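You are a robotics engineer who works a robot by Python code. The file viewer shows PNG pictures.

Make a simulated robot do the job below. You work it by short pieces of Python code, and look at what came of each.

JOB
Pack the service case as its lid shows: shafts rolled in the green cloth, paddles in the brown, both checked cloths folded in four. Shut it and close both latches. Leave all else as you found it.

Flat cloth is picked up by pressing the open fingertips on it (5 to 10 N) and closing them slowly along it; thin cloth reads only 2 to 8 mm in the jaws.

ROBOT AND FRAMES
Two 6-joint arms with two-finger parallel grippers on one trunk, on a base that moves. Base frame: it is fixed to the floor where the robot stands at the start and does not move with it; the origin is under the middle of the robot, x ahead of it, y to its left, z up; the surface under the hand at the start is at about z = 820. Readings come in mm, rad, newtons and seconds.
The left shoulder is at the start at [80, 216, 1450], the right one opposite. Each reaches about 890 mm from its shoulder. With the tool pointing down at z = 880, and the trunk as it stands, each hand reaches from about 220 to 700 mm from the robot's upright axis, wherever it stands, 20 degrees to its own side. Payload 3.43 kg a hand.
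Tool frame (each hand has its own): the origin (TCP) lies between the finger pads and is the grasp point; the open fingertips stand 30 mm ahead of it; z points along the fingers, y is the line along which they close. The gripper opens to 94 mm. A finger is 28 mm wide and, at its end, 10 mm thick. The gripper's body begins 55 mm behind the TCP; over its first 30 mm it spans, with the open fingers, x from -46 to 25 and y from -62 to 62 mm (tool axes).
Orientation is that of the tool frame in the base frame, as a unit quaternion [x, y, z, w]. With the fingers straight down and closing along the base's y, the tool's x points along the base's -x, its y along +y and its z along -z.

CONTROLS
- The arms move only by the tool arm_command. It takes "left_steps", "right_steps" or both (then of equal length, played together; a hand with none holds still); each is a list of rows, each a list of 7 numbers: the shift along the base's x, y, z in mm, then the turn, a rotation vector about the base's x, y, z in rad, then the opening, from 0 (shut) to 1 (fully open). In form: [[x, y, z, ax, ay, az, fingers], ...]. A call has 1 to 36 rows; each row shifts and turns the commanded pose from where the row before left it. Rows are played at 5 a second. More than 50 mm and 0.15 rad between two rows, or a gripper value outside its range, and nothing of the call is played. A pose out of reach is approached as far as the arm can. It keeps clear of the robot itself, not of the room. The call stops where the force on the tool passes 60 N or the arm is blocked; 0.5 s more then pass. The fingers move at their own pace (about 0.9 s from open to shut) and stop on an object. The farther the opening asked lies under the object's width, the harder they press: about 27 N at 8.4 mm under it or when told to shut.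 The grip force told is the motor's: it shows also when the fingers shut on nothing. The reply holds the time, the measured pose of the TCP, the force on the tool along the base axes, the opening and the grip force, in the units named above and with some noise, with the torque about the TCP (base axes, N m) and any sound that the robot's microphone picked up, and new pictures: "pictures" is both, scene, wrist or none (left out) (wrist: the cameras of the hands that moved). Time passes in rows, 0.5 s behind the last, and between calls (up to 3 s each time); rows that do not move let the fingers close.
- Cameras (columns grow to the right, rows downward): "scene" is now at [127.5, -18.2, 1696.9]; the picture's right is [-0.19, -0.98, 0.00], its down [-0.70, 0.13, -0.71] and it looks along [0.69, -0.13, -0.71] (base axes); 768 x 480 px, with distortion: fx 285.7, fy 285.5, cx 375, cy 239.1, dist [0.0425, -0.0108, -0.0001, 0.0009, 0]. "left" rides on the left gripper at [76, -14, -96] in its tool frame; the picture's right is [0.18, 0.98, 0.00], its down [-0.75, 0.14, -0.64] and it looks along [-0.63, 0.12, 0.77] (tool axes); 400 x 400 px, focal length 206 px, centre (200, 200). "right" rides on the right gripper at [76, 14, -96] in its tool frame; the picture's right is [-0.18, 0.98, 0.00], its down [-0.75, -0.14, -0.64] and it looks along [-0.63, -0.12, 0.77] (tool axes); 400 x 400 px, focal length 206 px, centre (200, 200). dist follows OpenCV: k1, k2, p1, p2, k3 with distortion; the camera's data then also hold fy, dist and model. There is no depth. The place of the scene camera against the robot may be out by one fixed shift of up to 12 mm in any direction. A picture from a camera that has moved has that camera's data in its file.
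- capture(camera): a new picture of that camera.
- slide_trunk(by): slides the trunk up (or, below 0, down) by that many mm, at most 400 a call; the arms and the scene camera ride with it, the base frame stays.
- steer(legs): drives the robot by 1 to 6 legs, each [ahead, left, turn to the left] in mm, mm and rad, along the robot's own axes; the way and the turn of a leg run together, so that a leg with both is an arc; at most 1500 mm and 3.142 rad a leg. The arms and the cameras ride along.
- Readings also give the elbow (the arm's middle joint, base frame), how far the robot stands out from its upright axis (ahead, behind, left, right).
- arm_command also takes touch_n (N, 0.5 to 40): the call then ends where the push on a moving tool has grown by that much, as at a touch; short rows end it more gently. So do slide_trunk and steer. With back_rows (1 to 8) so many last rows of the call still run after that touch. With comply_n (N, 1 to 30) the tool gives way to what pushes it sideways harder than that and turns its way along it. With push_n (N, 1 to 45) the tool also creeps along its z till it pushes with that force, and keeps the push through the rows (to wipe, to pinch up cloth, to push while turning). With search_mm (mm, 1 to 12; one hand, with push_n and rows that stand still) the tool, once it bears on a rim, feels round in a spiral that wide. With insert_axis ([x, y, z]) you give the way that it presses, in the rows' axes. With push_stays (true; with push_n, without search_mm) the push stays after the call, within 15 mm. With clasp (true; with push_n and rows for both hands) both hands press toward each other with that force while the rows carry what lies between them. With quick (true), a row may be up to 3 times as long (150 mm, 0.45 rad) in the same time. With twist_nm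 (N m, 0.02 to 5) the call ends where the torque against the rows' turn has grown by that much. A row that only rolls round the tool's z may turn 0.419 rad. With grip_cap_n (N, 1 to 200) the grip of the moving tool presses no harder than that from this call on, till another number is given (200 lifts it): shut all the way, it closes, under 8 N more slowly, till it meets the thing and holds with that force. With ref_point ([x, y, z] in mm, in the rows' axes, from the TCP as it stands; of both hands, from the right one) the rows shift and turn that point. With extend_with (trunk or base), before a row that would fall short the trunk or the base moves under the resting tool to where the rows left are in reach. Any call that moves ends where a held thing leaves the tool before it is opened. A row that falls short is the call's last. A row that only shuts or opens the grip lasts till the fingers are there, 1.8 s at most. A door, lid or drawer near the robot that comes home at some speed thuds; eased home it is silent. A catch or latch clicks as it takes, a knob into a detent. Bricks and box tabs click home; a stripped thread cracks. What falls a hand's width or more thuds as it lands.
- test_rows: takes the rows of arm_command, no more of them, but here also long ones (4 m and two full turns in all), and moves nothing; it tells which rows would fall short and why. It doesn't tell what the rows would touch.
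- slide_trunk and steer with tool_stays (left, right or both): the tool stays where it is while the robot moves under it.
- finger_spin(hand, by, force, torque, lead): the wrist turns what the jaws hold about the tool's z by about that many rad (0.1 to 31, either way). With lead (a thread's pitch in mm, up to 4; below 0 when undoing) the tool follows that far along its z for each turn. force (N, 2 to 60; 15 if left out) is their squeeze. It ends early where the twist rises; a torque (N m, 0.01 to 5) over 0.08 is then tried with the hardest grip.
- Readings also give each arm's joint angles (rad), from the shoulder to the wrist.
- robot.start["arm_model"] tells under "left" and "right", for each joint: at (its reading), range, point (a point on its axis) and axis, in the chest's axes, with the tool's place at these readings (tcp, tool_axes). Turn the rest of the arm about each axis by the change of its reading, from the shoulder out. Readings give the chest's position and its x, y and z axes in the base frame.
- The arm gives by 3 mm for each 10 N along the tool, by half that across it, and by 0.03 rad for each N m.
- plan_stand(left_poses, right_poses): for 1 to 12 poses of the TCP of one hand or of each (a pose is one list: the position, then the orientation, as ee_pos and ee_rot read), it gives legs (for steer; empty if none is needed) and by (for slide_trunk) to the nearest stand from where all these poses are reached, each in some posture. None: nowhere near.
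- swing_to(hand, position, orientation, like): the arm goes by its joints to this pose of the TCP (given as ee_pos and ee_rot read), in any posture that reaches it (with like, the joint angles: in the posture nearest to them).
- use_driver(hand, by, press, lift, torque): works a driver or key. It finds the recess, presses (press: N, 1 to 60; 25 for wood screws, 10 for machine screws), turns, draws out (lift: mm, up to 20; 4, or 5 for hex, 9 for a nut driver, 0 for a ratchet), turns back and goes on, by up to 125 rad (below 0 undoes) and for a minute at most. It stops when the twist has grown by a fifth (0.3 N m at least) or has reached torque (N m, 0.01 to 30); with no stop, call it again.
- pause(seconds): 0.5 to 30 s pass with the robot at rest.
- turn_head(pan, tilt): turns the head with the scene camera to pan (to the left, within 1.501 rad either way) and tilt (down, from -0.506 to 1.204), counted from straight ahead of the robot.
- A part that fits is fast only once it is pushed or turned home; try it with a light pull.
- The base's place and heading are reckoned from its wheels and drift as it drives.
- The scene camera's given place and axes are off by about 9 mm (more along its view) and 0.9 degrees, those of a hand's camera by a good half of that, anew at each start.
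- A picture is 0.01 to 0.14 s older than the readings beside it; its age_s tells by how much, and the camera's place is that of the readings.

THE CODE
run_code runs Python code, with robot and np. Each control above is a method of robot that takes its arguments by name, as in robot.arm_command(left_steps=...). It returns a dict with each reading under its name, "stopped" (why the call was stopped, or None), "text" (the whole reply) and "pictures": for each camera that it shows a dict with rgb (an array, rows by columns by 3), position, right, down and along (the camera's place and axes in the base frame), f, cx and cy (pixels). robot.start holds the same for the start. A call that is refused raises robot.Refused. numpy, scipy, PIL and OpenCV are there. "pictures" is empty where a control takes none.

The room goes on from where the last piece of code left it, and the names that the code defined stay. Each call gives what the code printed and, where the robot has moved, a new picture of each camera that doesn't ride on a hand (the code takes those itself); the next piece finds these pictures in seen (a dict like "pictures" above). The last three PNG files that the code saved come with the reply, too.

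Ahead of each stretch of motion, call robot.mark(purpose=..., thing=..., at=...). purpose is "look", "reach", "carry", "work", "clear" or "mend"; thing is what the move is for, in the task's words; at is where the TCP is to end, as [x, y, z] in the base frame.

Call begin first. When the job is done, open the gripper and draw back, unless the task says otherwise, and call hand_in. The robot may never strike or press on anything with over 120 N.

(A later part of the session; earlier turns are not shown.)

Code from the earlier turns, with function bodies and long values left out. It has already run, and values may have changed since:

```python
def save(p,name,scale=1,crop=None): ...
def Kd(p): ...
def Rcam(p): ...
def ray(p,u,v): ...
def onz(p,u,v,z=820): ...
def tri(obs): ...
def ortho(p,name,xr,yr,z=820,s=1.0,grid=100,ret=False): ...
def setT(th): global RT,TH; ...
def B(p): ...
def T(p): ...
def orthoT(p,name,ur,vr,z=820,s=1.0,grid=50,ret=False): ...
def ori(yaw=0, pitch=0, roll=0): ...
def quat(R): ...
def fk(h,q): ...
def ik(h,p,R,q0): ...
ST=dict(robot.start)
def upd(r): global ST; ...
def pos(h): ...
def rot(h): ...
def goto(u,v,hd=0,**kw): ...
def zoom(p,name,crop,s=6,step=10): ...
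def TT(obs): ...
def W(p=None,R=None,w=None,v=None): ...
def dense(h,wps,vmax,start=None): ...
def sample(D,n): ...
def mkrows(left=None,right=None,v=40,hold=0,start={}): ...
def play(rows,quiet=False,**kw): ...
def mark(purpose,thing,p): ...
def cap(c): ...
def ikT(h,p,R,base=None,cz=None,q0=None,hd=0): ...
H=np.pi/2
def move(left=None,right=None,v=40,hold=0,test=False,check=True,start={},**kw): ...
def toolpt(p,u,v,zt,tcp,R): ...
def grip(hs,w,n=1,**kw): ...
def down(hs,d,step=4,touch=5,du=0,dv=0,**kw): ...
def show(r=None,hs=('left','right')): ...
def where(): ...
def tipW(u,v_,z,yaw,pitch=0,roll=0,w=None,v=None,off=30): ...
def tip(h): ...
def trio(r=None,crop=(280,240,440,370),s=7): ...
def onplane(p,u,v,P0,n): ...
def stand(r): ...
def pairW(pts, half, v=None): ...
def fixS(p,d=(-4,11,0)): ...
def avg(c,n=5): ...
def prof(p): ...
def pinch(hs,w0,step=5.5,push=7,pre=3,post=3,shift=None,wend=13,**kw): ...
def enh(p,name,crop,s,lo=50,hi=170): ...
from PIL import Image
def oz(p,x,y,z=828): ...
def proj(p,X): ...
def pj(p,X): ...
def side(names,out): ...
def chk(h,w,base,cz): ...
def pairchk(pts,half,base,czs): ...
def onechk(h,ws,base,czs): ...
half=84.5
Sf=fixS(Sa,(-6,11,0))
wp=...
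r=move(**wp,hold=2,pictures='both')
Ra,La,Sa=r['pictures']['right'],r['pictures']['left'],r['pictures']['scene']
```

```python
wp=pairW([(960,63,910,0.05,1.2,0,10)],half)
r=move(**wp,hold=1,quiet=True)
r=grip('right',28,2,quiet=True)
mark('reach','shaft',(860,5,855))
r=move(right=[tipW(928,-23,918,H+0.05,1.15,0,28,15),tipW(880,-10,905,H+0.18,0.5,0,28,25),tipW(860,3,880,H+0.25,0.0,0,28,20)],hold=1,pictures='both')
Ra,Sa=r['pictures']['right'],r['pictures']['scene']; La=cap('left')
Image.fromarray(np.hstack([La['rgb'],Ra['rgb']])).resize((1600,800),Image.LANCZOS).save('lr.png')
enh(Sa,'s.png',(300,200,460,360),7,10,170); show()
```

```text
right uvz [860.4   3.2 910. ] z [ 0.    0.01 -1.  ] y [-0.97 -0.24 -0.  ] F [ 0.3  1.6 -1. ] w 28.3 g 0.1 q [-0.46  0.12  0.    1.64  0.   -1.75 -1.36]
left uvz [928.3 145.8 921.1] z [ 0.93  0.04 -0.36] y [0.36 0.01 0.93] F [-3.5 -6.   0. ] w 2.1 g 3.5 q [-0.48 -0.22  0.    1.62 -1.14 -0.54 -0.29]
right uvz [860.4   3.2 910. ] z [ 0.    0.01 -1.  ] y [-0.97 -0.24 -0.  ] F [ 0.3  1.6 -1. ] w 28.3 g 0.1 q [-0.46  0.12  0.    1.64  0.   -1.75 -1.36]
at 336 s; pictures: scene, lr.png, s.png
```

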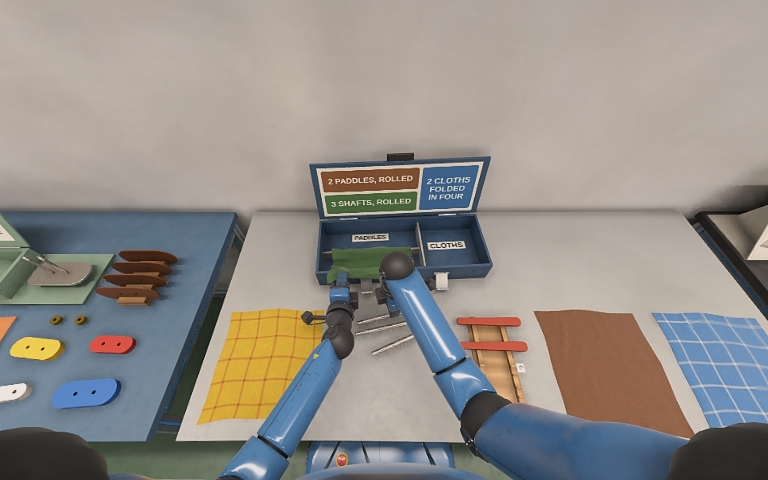

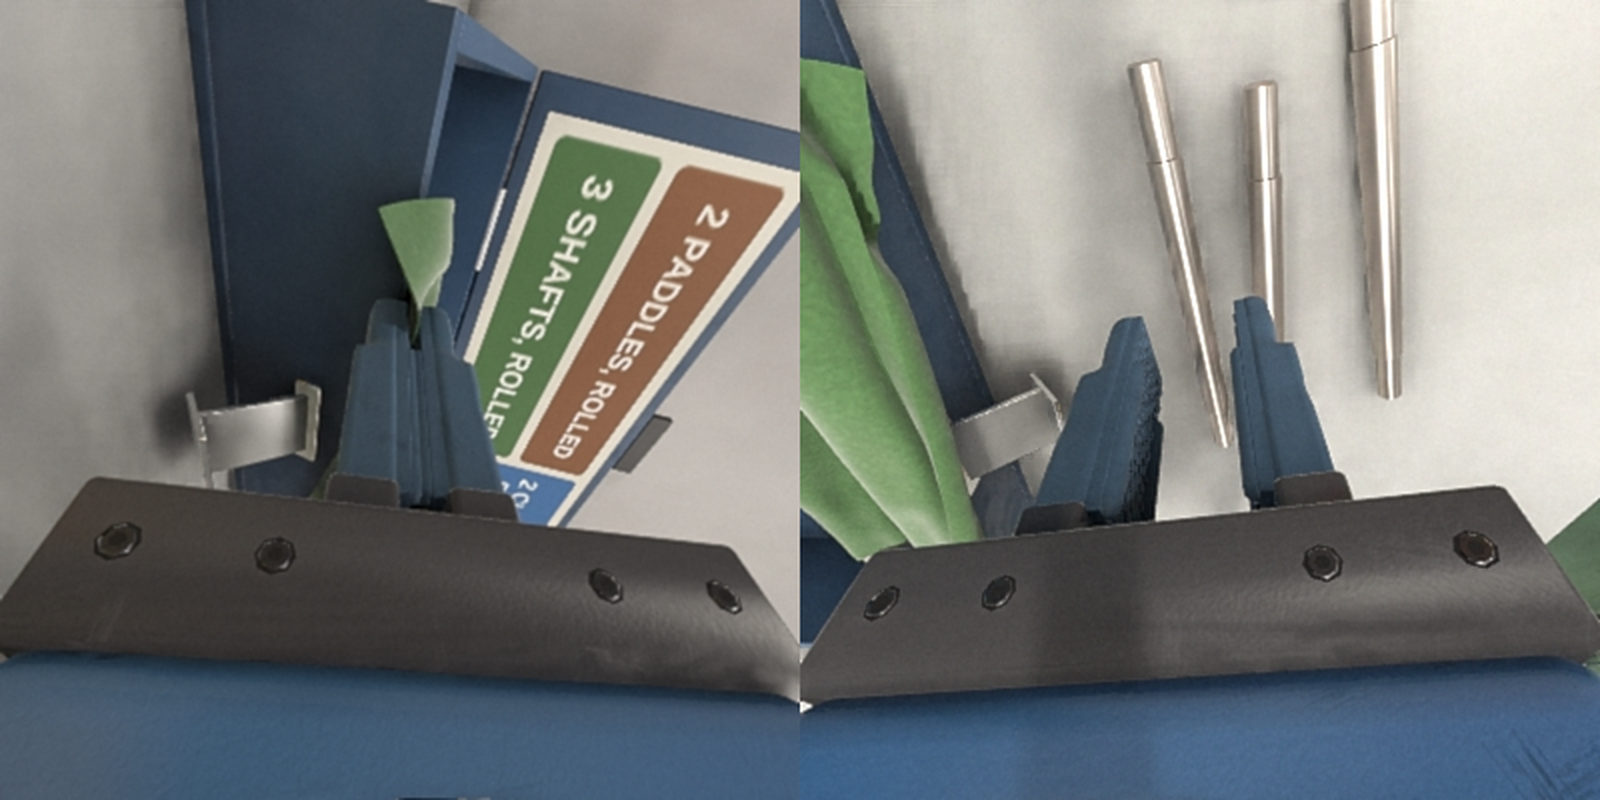

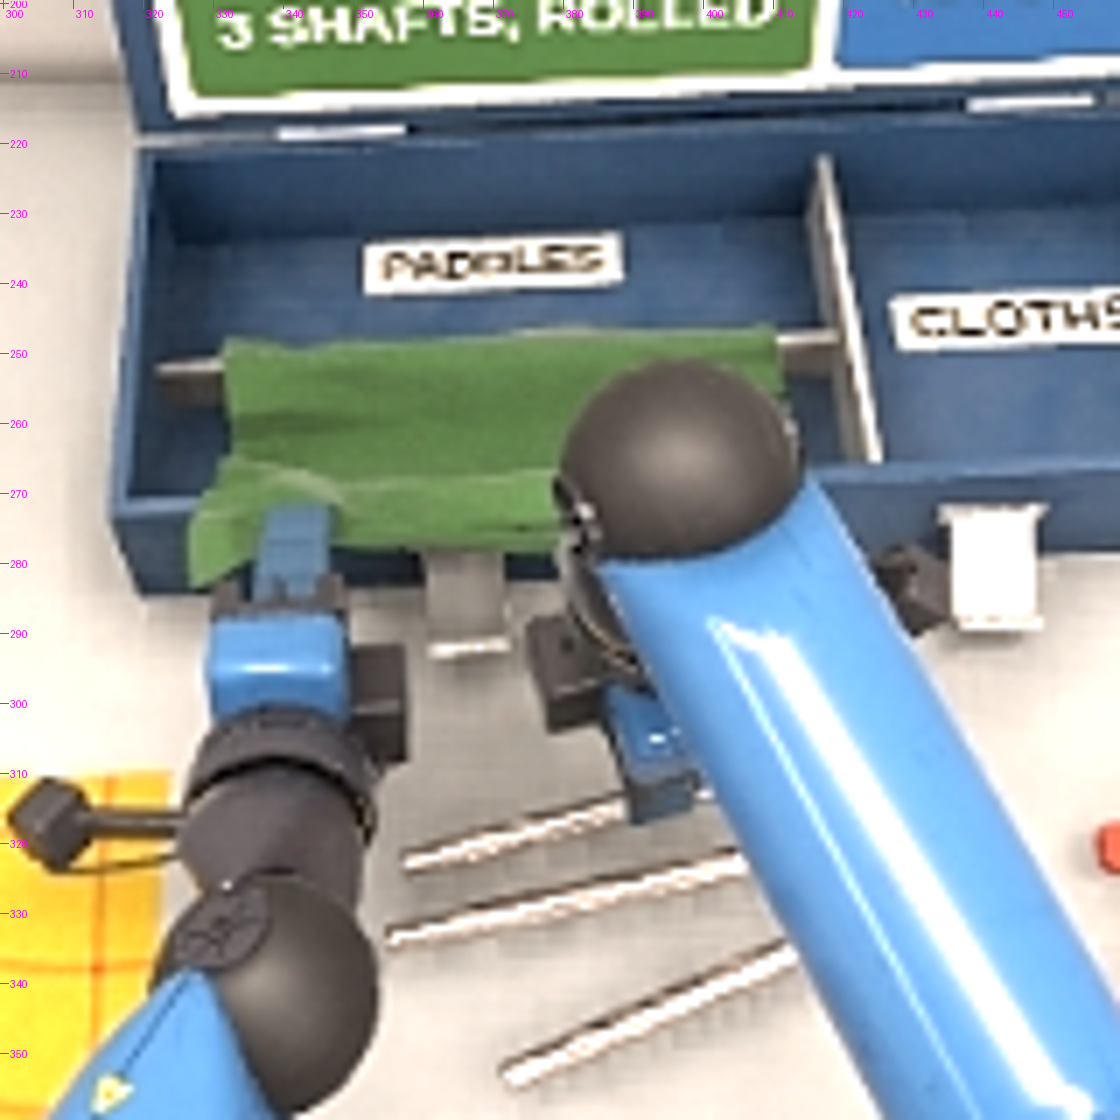

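```python
def shaft(p,a,b,z=828):
    A=oz(p,*a,z); Bq=oz(p,*b,z); d=Bq-A; return A,Bq,((A+Bq)/2).round(1),round(float(np.arctan2(-d[0],d[1])),3),round(float(np.linalg.norm(d)),1)
print('C',shaft(Ra,(172.5,34),(213,221)))
print('B',shaft(Ra,(230.5,44),(236,168)))
print('A',shaft(Ra,(286.5,25),(294.5,196)))
print('cloth corner',oz(Ra,32,35,885),oz(Ra,32,35,875),oz(Ra,38,112,885))
Rpick=Ra
```

```text
C (array([884.4, -69.1, 828. ]), array([838.2, 109.9, 828. ]), array([861.3,  20.4, 828. ]), 0.253, 184.9)
B (array([844.5, -66.3, 828. ]), array([823.1,  32.1, 828. ]), array([833.8, -17.1, 828. ]), 0.214, 100.7)
A (array([809.2, -78.5, 828. ]), array([751.3,  63.9, 828. ]), array([780.2,  -7.3, 828. ]), 0.386, 153.7)
cloth corner [943.2 -66.5 885. ] [949.5 -65.8 875. ] [955.7 -31.5 885. ]
at 336 s; pictures: none, as the robot has not moved
```

```python
def take(u,v,yaw,w=27):
    r=move(right=[W((u,v,880),ori(H+yaw),w,14),W((u,v,853.5),ori(H+yaw),w,9)],hold=1,quiet=True)
    r=grip('right',0,1); return r
take(862,8,0.253)
mark('carry','shaft',(1003,55,864))
Y=H+0.05
r=move(right=[W((864,0,872),ori(H+.24),0,12),W((880,-25,925),ori(H+.15,.05),0,25),W((930,-25,968),ori(Y,.1),0,30),W((995,5,968),ori(Y,.08),0,30),W((1005,55,935),ori(Y,.04),0,22),W((1003,55,885),ori(Y,.03),0,16)],hold=1,pictures='both')
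Ra,Sa=r['pictures']['right'],r['pictures']['scene']; La=cap('left')
Image.fromarray(np.hstack([La['rgb'],Ra['rgb']])).resize((1600,800),Image.LANCZOS).save('lr.png')
enh(Sa,'s.png',(300,180,460,340),7,10,170)
```

```text
right uvz [861.3   7.8 853.3] z [ 0.  0. -1.] y [-0.97 -0.25  0.  ] F [-0.2  1.  -0.8] w 13.3 g 27.0 q [-0.47  0.13  0.    1.44  0.   -1.57 -1.36]
right uvz [1004.    55.7  884.8] z [ 0.03 -0.   -1.  ] y [-1.   -0.05 -0.03] F [-0.4  0.8 -2.6] w 13.3 g 27.1 q [-0.44  0.6   0.    0.83 -0.02 -1.4  -1.18]
at 342 s; pictures: scene, lr.png, s.png
```

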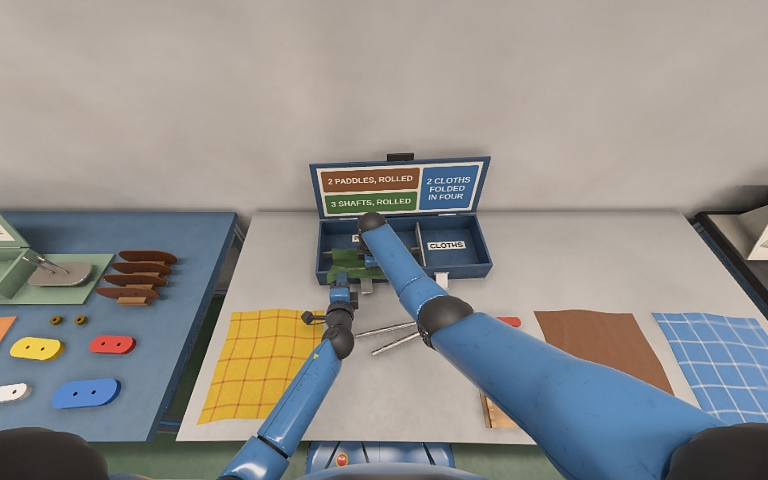

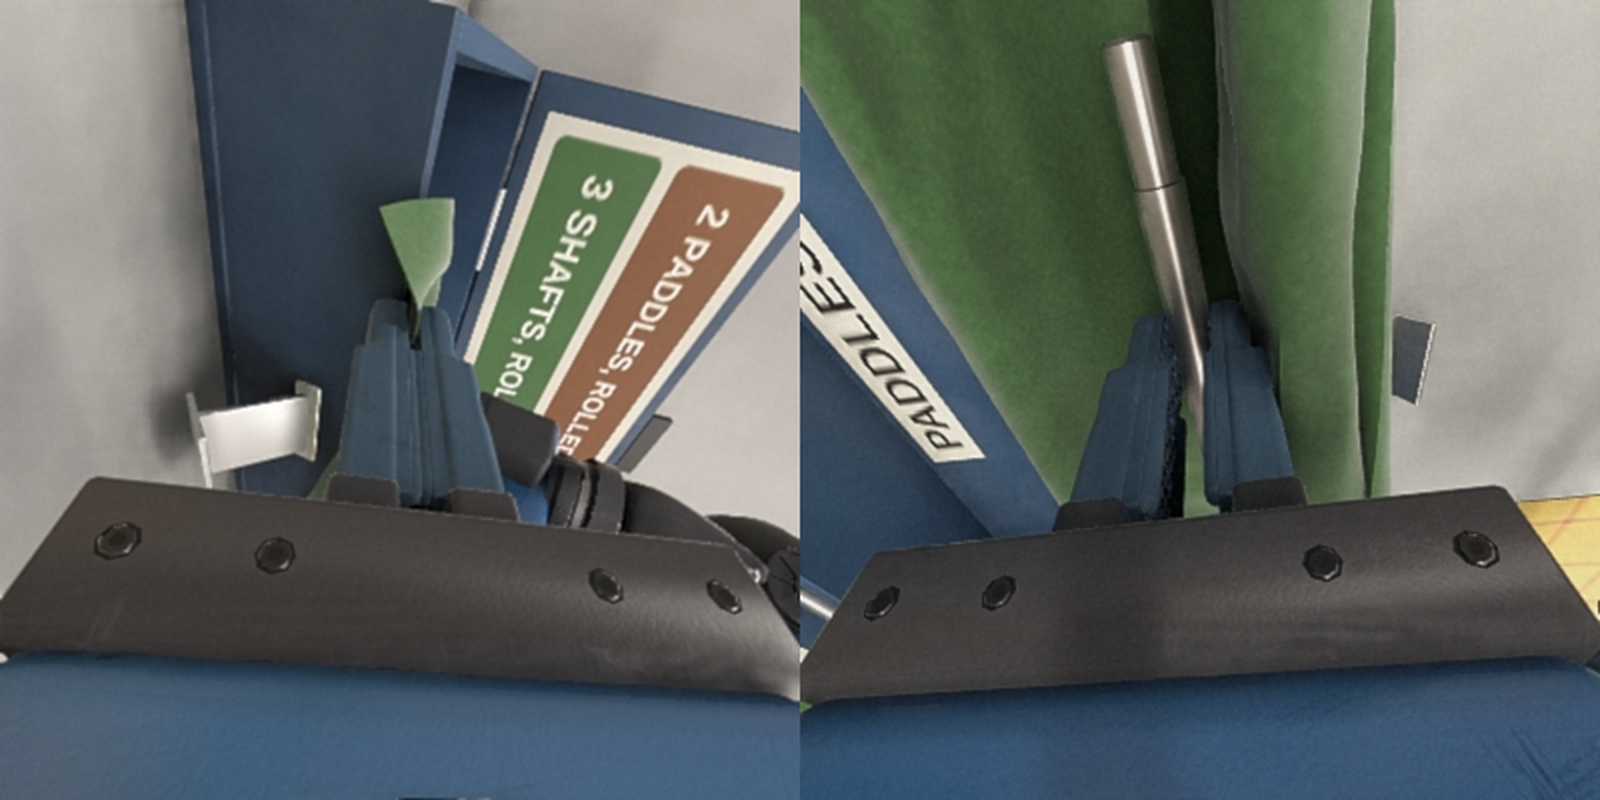

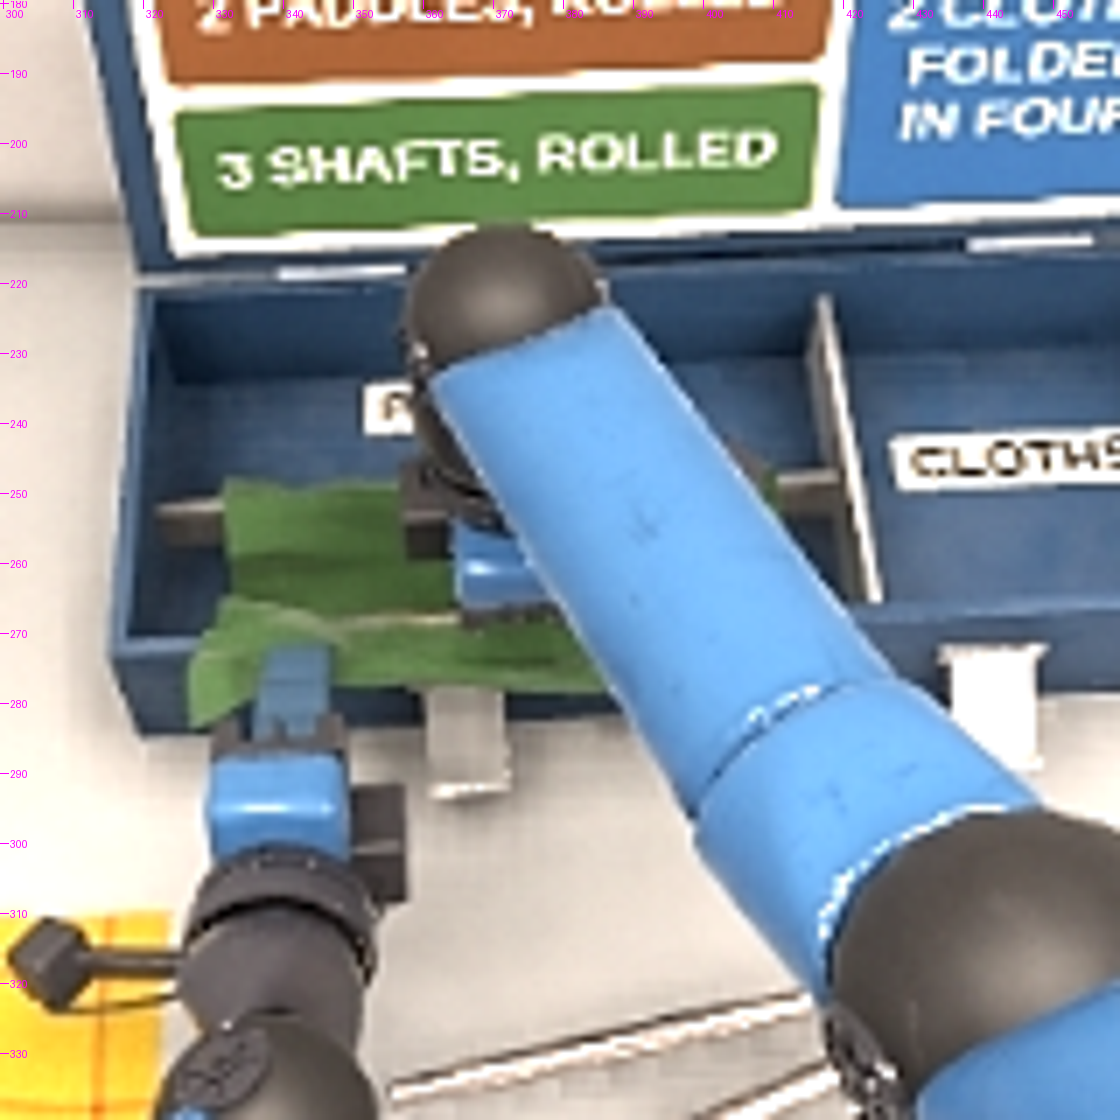

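```python
r=down('right',23,step=4,touch=6)
mark('clear','shaft',(990,20,965))
r=grip('right',21,2,quiet=True)
p=pos('right')
r=move(right=[W((p[0]+2,p[1],895),ori(Y,.03),21,12),W((1008,35,945),ori(Y,.04),24,22),W((1000,10,965),ori(Y+.03,.05),27,20)],pictures='both')
Ra,Sa=r['pictures']['right'],r['pictures']['scene']
zoom(Ra,'a.png',(0,0,400,280),3,20)
enh(Sa,'s.png',(300,180,460,340),7,10,170)
```

```text
right uvz [1004.4   55.3  862.8] z [ 0.03 -0.   -1.  ] y [-1.   -0.05 -0.03] F [ 2.6 -0.6  2.1] w 13.3 g 26.8 q [-0.44  0.64  0.    0.68 -0.01 -1.3  -1.18]
right uvz [996.2   9.5 963.5] z [ 0.06 -0.   -1.  ] y [-0.99 -0.08 -0.06] F [ 2.6 -0.8  0.7] w 27.6 g 0.1 q [-0.37  0.47  0.    1.3  -0.02 -1.71 -1.3 ]
at 347 s; pictures: scene, a.png, s.png
```

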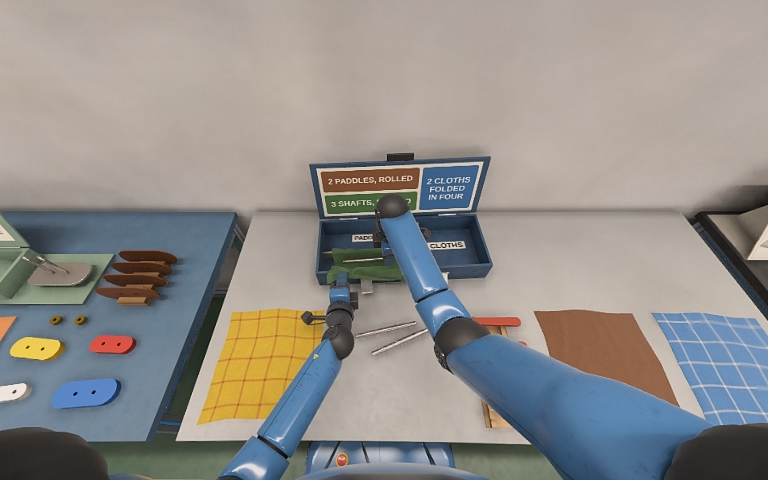

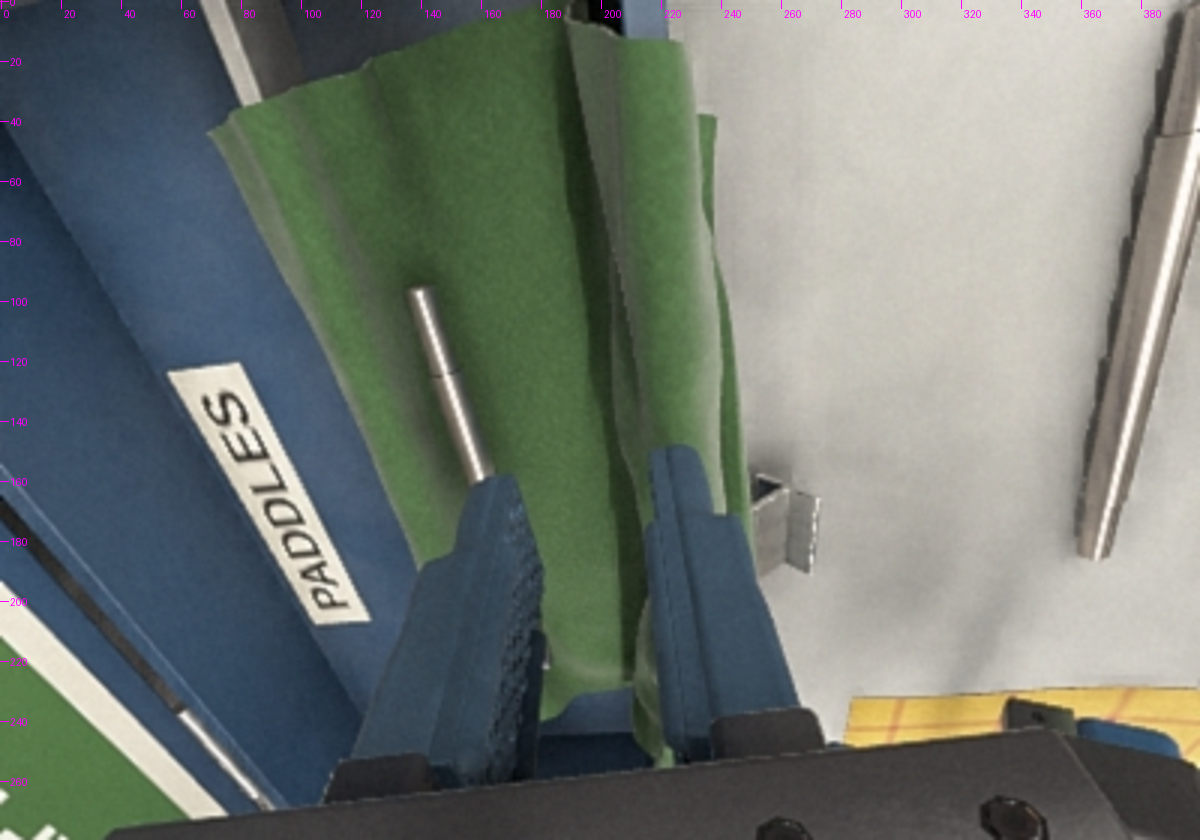

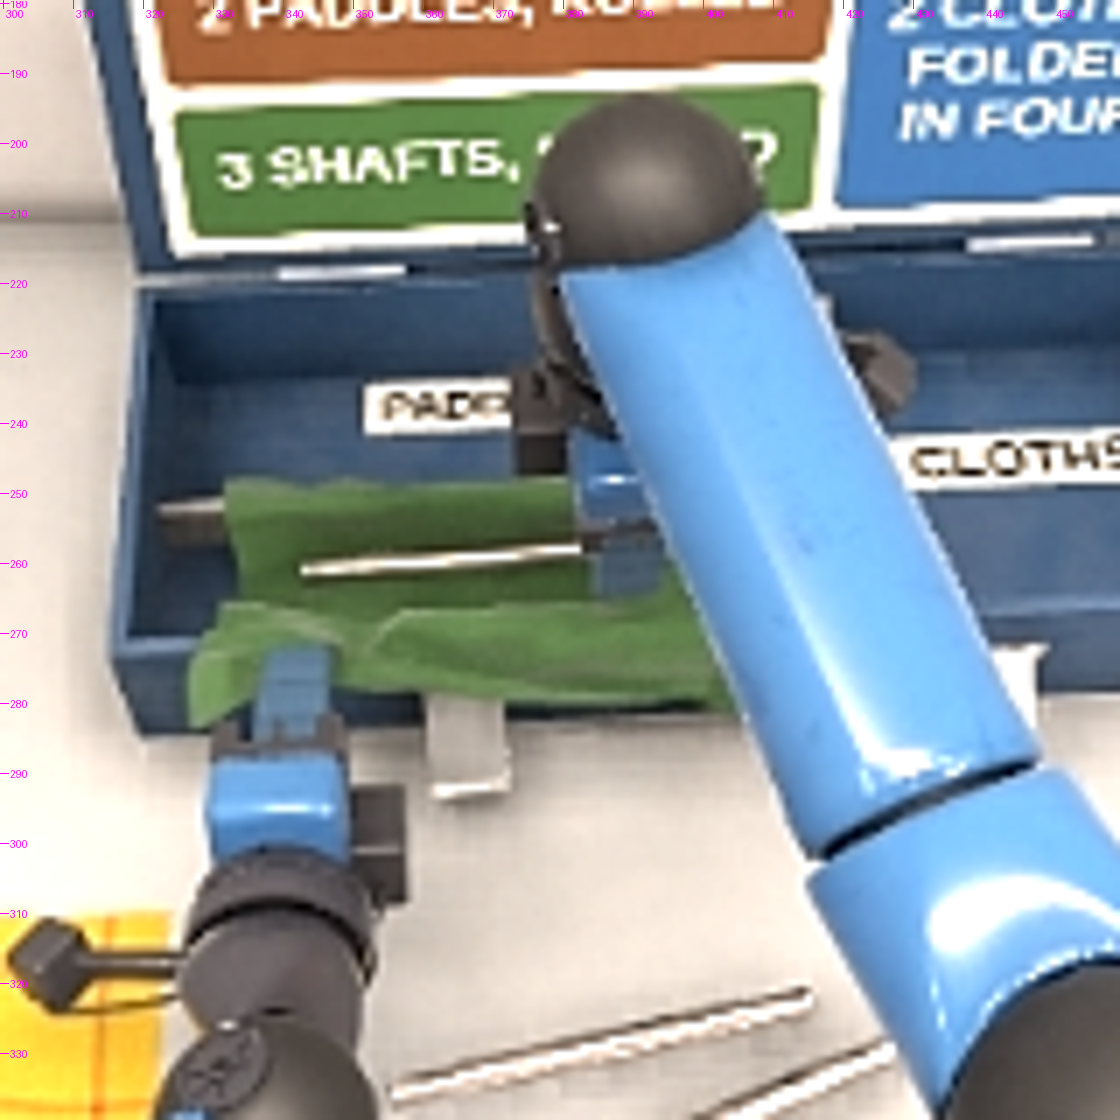

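```python
Ra=avg('right'); Sa=avg('scene'); Sf=fixS(Sa,(-8,11,0))
print('shaft',shaft(Ra,(139,97),(182,221),838)); print(oz(Sf,343,261,838),oz(Sf,382,258,838))
print('divider',oz(Ra,83,34,861),oz(Ra,72,0,861))
for q in [(69,43),(77,37),(100,100),(120,140),(140,186)]: print(q,oz(Ra,*q,864))
for q in [(228,14),(238,38),(246,120),(250,170),(188,0)]: print(q,oz(Ra,*q,900),oz(Ra,*q,875))
enh(Ra,'a.png',(50,0,270,250),5,20,190)
enh(Sa,'s.png',(315,235,425,300),12,10,170)
```

```text
shaft (array([1063.4,  -20.4,  838. ]), array([1048. ,  160.2,  838. ]), array([1055.7,   69.9,  838. ]), 0.085, 181.3)
[1046.5  161.5  838. ] [1058.1   26.9  838. ]
divider [1085.8  -73.   861. ] [1084.8  -91.9  861. ]
(69, 43) [1098.1  -68.8  864. ]
(77, 37) [1089.8  -71.7  864. ]
(100, 100) [1090.8  -26.6  864. ]
(120, 140) [1085.9   12.1  864. ]
(140, 186) [1082.1   71.   864. ]
(228, 14) [976.2 -72.  900. ] [975.1 -72.7 875. ]
(238, 38) [970.4 -60.6 900. ] [968.3 -59.4 875. ]
(246, 120) [963.5 -10.8 900. ] [960.4  -1.9 875. ]
(250, 170) [958.1  33.8 900. ] [954.2  49.7 875. ]
(188, 0) [998.3 -80.2 900. ] [1000.7  -82.1  875. ]
at 347 s; pictures: a.png, s.png
```

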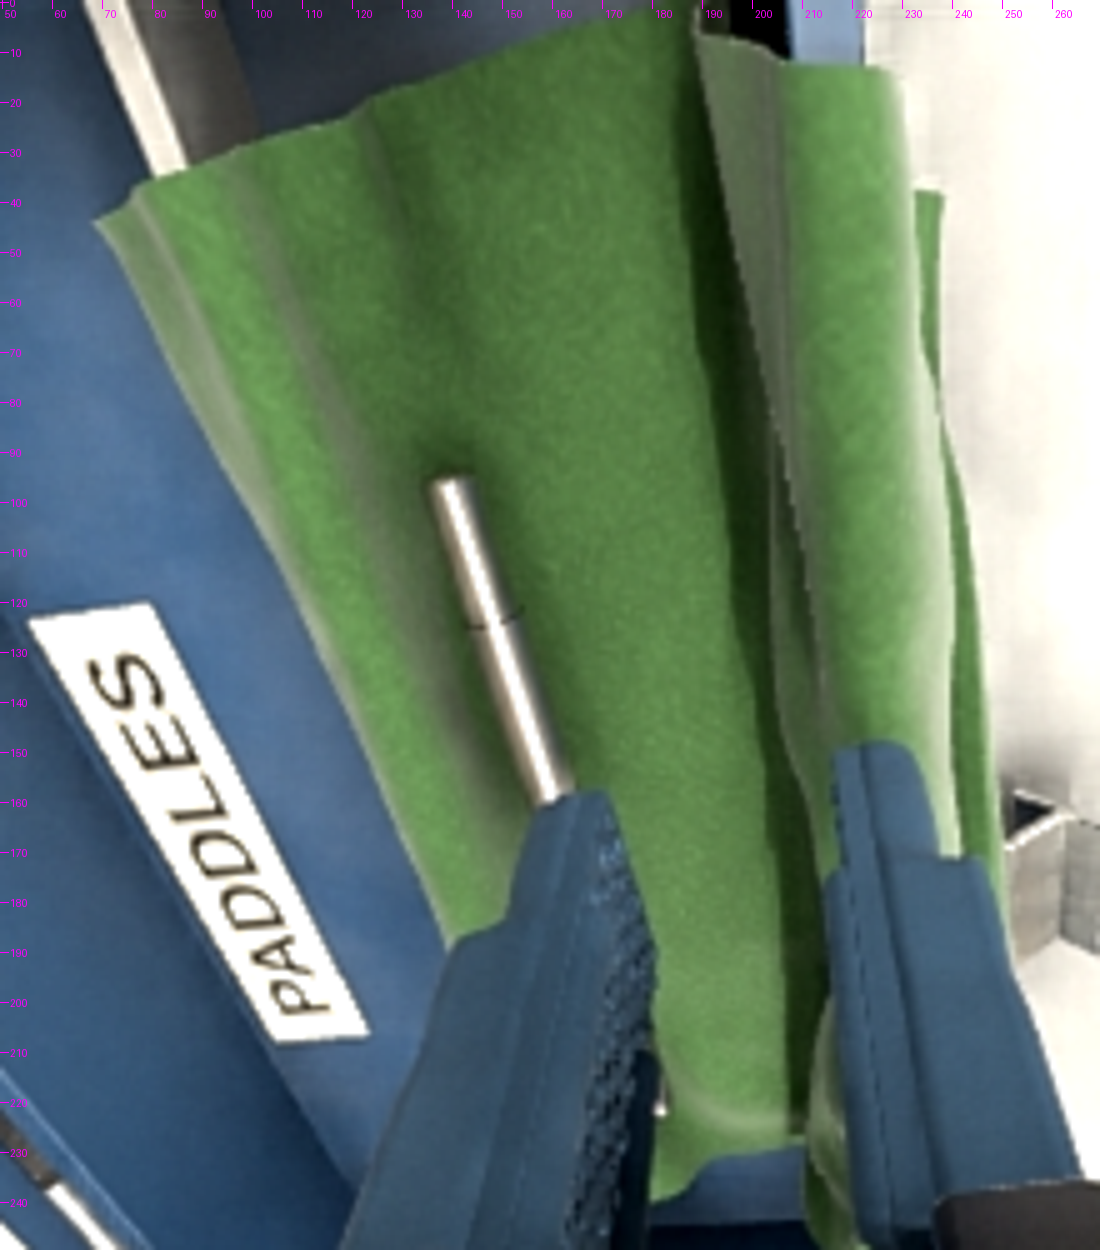

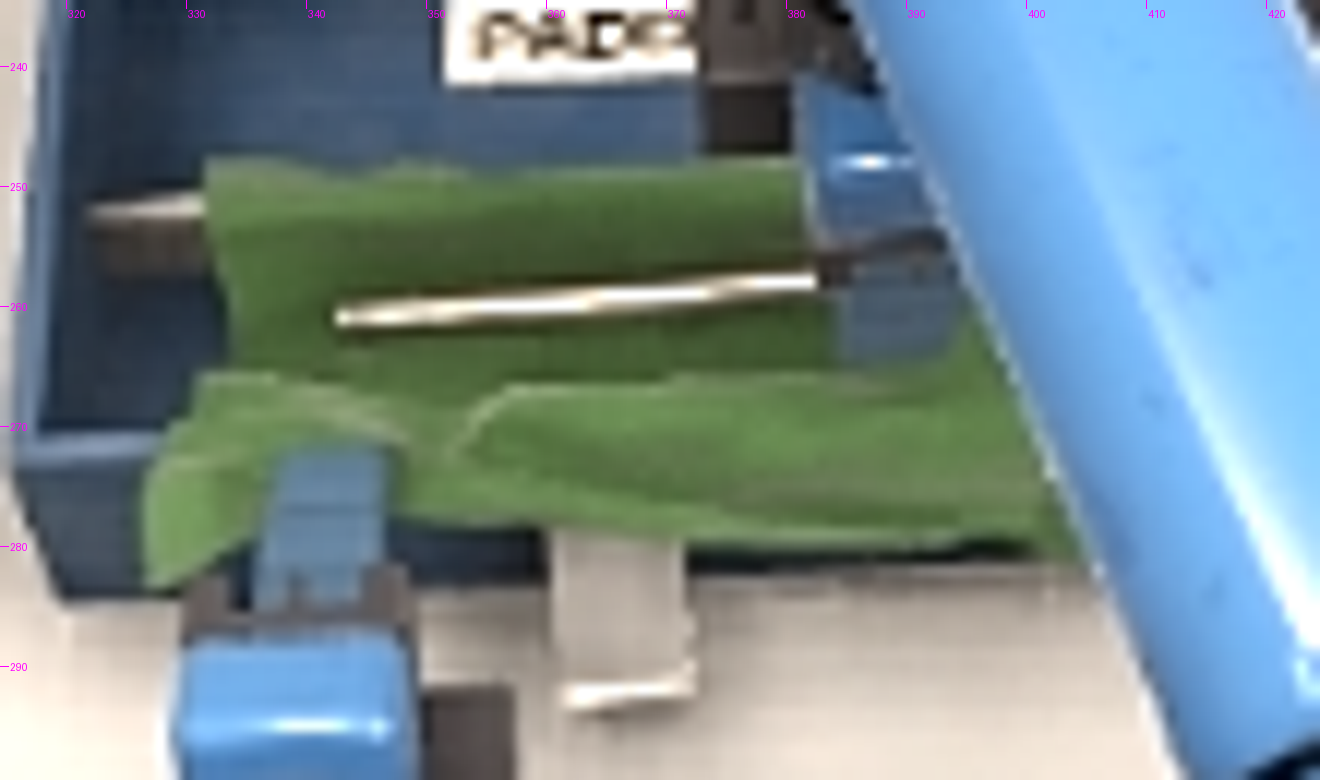

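```python
mark('reach','shaft',(826,9,854))
r=move(right=[W((925,0,960),ori(H+.13,.08),27,35),W((840,7,920),ori(H+.21,.02),27,30),W((826,9,880),ori(H+.213),27,16),W((825.6,9,853.5),ori(H+.213),27,9)],hold=1,quiet=True)
r=grip('right',0,1)
assert 11<ST['right_width']<16
mark('carry','shaft',(1026,56,864))
r=move(right=[W((828,0,872),ori(H+.2),0,12),W((850,-25,925),ori(H+.15,.05),0,25),W((920,-25,968),ori(Y,.1),0,32),W((1005,5,968),ori(Y,.08),0,32),W((1024,56,935),ori(Y,.04),0,22),W((1025,56,878),ori(Y+.015,.04),0,16)],hold=1,pictures='wrist')
Ra=r['pictures']['right']; zoom(Ra,'a.png',(0,0,400,280),3,20)
```

```text
right uvz [825.5   9.4 853.9] z [-0. -0. -1.] y [-0.98 -0.21  0.  ] F [1.2 0.7 0.7] w 13.3 g 27.5 q [-0.52  0.04  0.    1.55 -0.   -1.59 -1.27]
right uvz [1024.4   55.8  877.3] z [ 0.04  0.   -1.  ] y [-1.   -0.07 -0.04] F [ 2.2 -0.6 -1.4] w 13.3 g 27.0 q [-0.42  0.71  0.    0.6  -0.02 -1.28 -1.22]
at 355 s; pictures: scene, a.png
```

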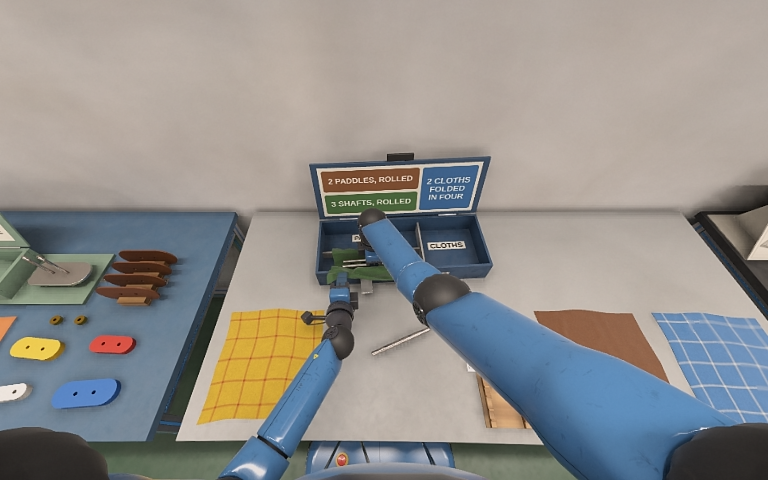

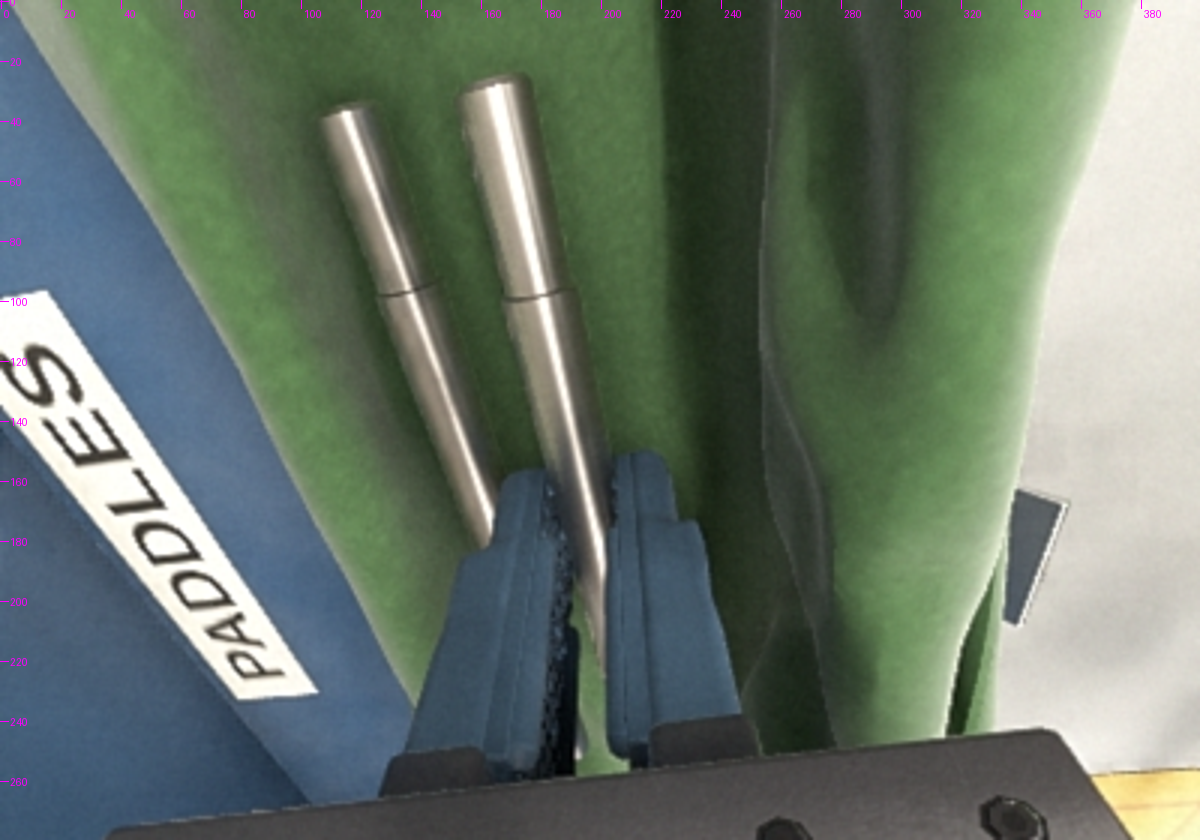

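```python
r=down('right',14,step=4,touch=6,du=-1)
mark('clear','shaft',(1000,10,965))
r=grip('right',19,2,quiet=True)
p=pos('right')
r=move(right=[W((p[0],p[1],893),ori(Y,.04),19,12),W((1018,40,945),ori(Y,.04),24,24),W((1000,10,965),ori(Y+.05,.05),28,28)],pictures='wrist',quiet=True)
Ra=r['pictures']['right']; zoom(Ra,'a.png',(0,0,400,280),3,20)
mark('reach','shaft',(788,-33,854))
r=move(right=[W((915,-15,955),ori(H+.22,.08),30,38),W((805,-31,915),ori(H+.38,.02),32,32),W((788,-33,880),ori(H+.39),32,16),W((788,-33,853.5),ori(H+.39),32,9)],hold=1,quiet=True)
r=grip('right',0,1)
assert 11<ST['right_width']<16
mark('carry','shaft',(1003,56,864))
r=move(right=[W((792,-33,872),ori(H+.37),0,12),W((830,-30,925),ori(H+.22,.05),0,28),W((915,-25,968),ori(Y,.1),0,34),W((995,5,968),ori(Y,.08),0,32),W((1008,56,935),ori(Y,.04),0,22),W((1004,56,884),ori(Y+.01,.04),0,16)],hold=1,pictures='wrist')
Rb=r['pictures']['right']; zoom(Rb,'b.png',(0,0,400,280),3,20)
```

```text
right uvz [1024.5   55.8  863.8] z [ 0.04 -0.   -1.  ] y [-1.   -0.07 -0.04] F [-0.4  0.4 -1. ] w 13.3 g 27.2 q [-0.42  0.76  0.    0.46 -0.02 -1.19 -1.22]
right uvz [788.7 -33.3 853.8] z [ 0.  0. -1.] y [-0.93 -0.38  0.  ] F [-1.3 -0.2  0.1] w 13.3 g 27.3 q [-0.46 -0.1   0.    1.71  0.   -1.6  -1.5 ]
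right uvz [1004.2   56.5  883.6] z [ 0.04 -0.   -1.  ] y [-1.   -0.06 -0.04] F [-0.9  0.5 -3.2] w 13.3 g 27.1 q [-0.44  0.6   0.    0.83 -0.02 -1.39 -1.19]
at 367 s; pictures: scene, a.png, b.png
```

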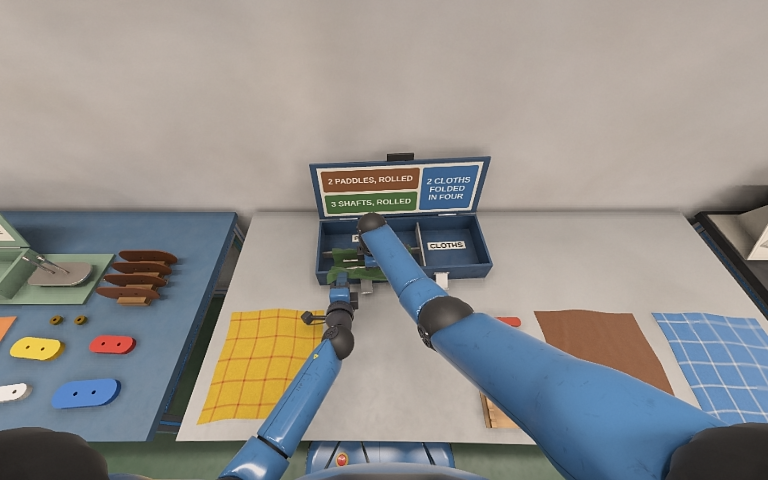

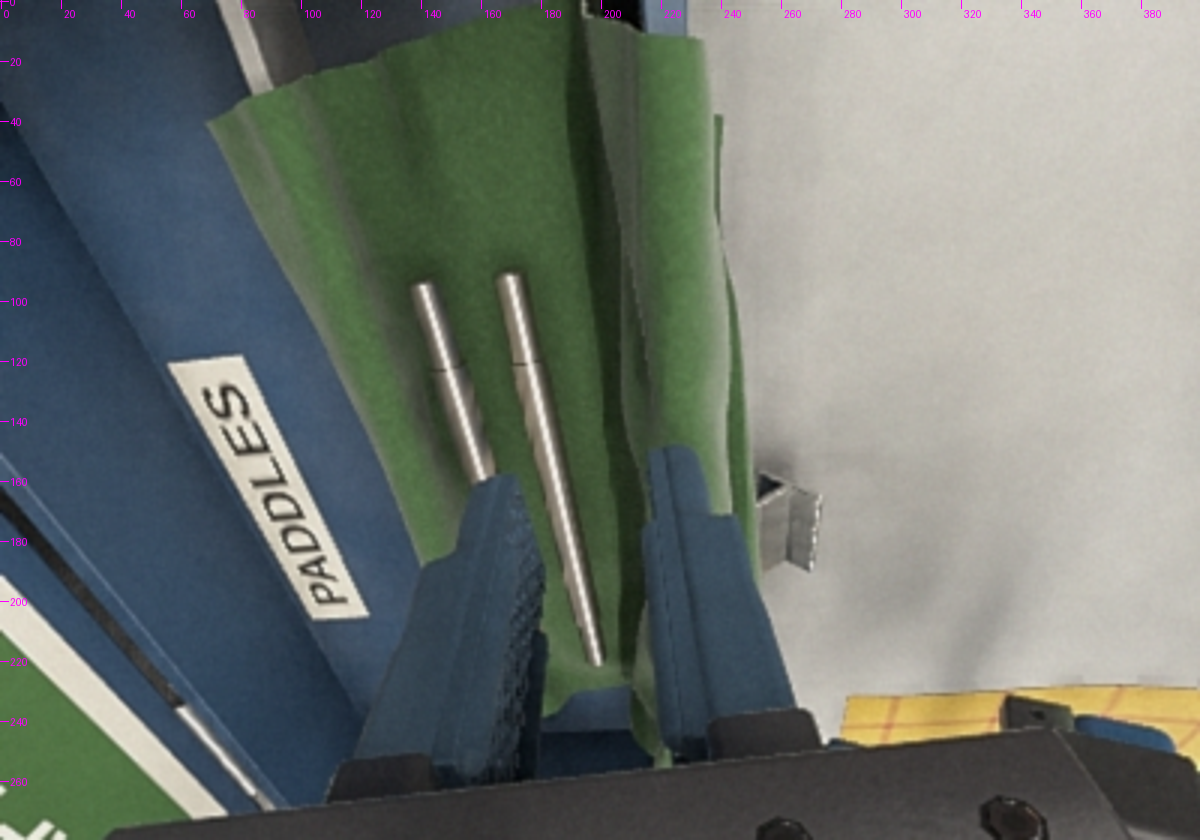

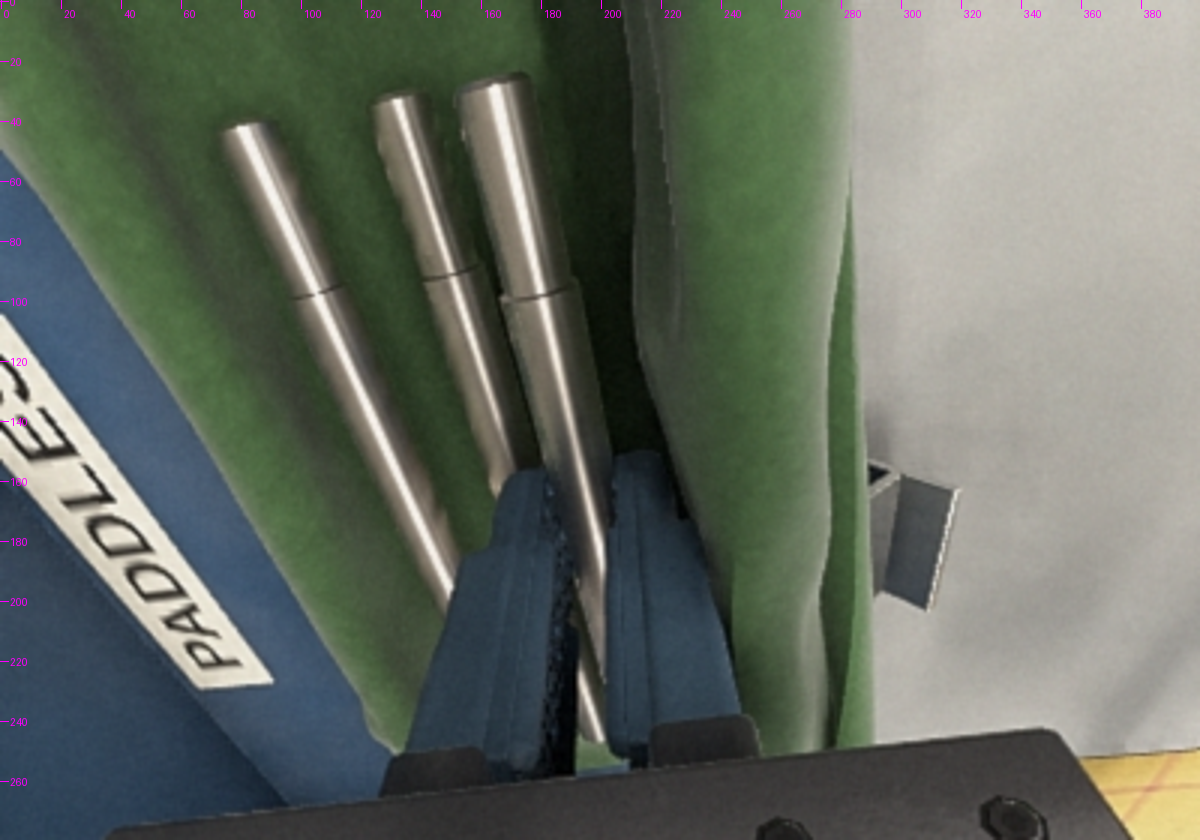

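```python
print('s1',shaft(Rb,(82,43),(146,195),838))
print('s2',shaft(Rb,(133,33),(198,245),838))
print('held',shaft(Rb,(164,28),(196,220),858.3), pos('right'), tip('right'))
print('s2 earlier',shaft(Ra,(169,92),(199,220),838))
```

```text
s1 (array([1063.7,  -22.1,  838. ]), array([1059.8,   88.1,  838. ]), array([1061.8,   33. ,  838. ]), 0.035, 110.3)
s2 (array([1033.5,  -22.8,  838. ]), array([1022.4,  163.2,  838. ]), array([1028. ,   70.2,  838. ]), 0.06, 186.3)
held (array([1012.6,  -22.4,  858.3]), array([1015.2,  103.1,  858.3]), array([1013.9,   40.3,  858.3]), -0.021, 125.5) [1004.24233252   56.46324099  883.6       ] [1005.43235084   56.40374669  853.62367072]
s2 earlier (array([1034.4,  -21. ,  838. ]), array([1020.6,  161.1,  838. ]), array([1027.5,   70. ,  838. ]), 0.076, 182.6)
at 367 s; pictures: none, as the robot has not moved
```

```python
r=move(right=[tipW(1025,56,856,Y+.01,.06,0,0,14),tipW(1041,56,852,Y+.01,.07,0,0,10),tipW(1041,56,847,Y+.01,.07,0,0,5)],hold=1)
mark('clear','shaft',(1060,-10,950))
r=grip('right',22,2,quiet=True)
r=move(right=[tipW(1041,52,875,Y,.07,0,22,14),tipW(1066,-10,925,Y,.07,0,30,24)],hold=1,pictures='both')
Ra,Sa=r['pictures']['right'],r['pictures']['scene']
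enh(Ra,'a.png',(60,0,340,270),4,20,190)
enh(Sa,'s.png',(315,225,425,300),12,10,170)
```

```text
right uvz [1038.8   55.4  877. ] z [ 0.07  0.   -1.  ] y [-1.   -0.07 -0.07] F [-0.4  0.2 -1.9] w 13.3 g 26.9 q [-0.42  0.77  0.    0.48 -0.03 -1.19 -1.22]
right uvz [1063.9   -9.7  955. ] z [ 0.07  0.   -1.  ] y [-1.   -0.05 -0.07] F [-0.5  1.4 -0.5] w 29.4 g 0.0 q [-0.29  0.66  0.    0.94 -0.02 -1.53 -1.33]
at 371 s; pictures: scene, a.png, s.png
```

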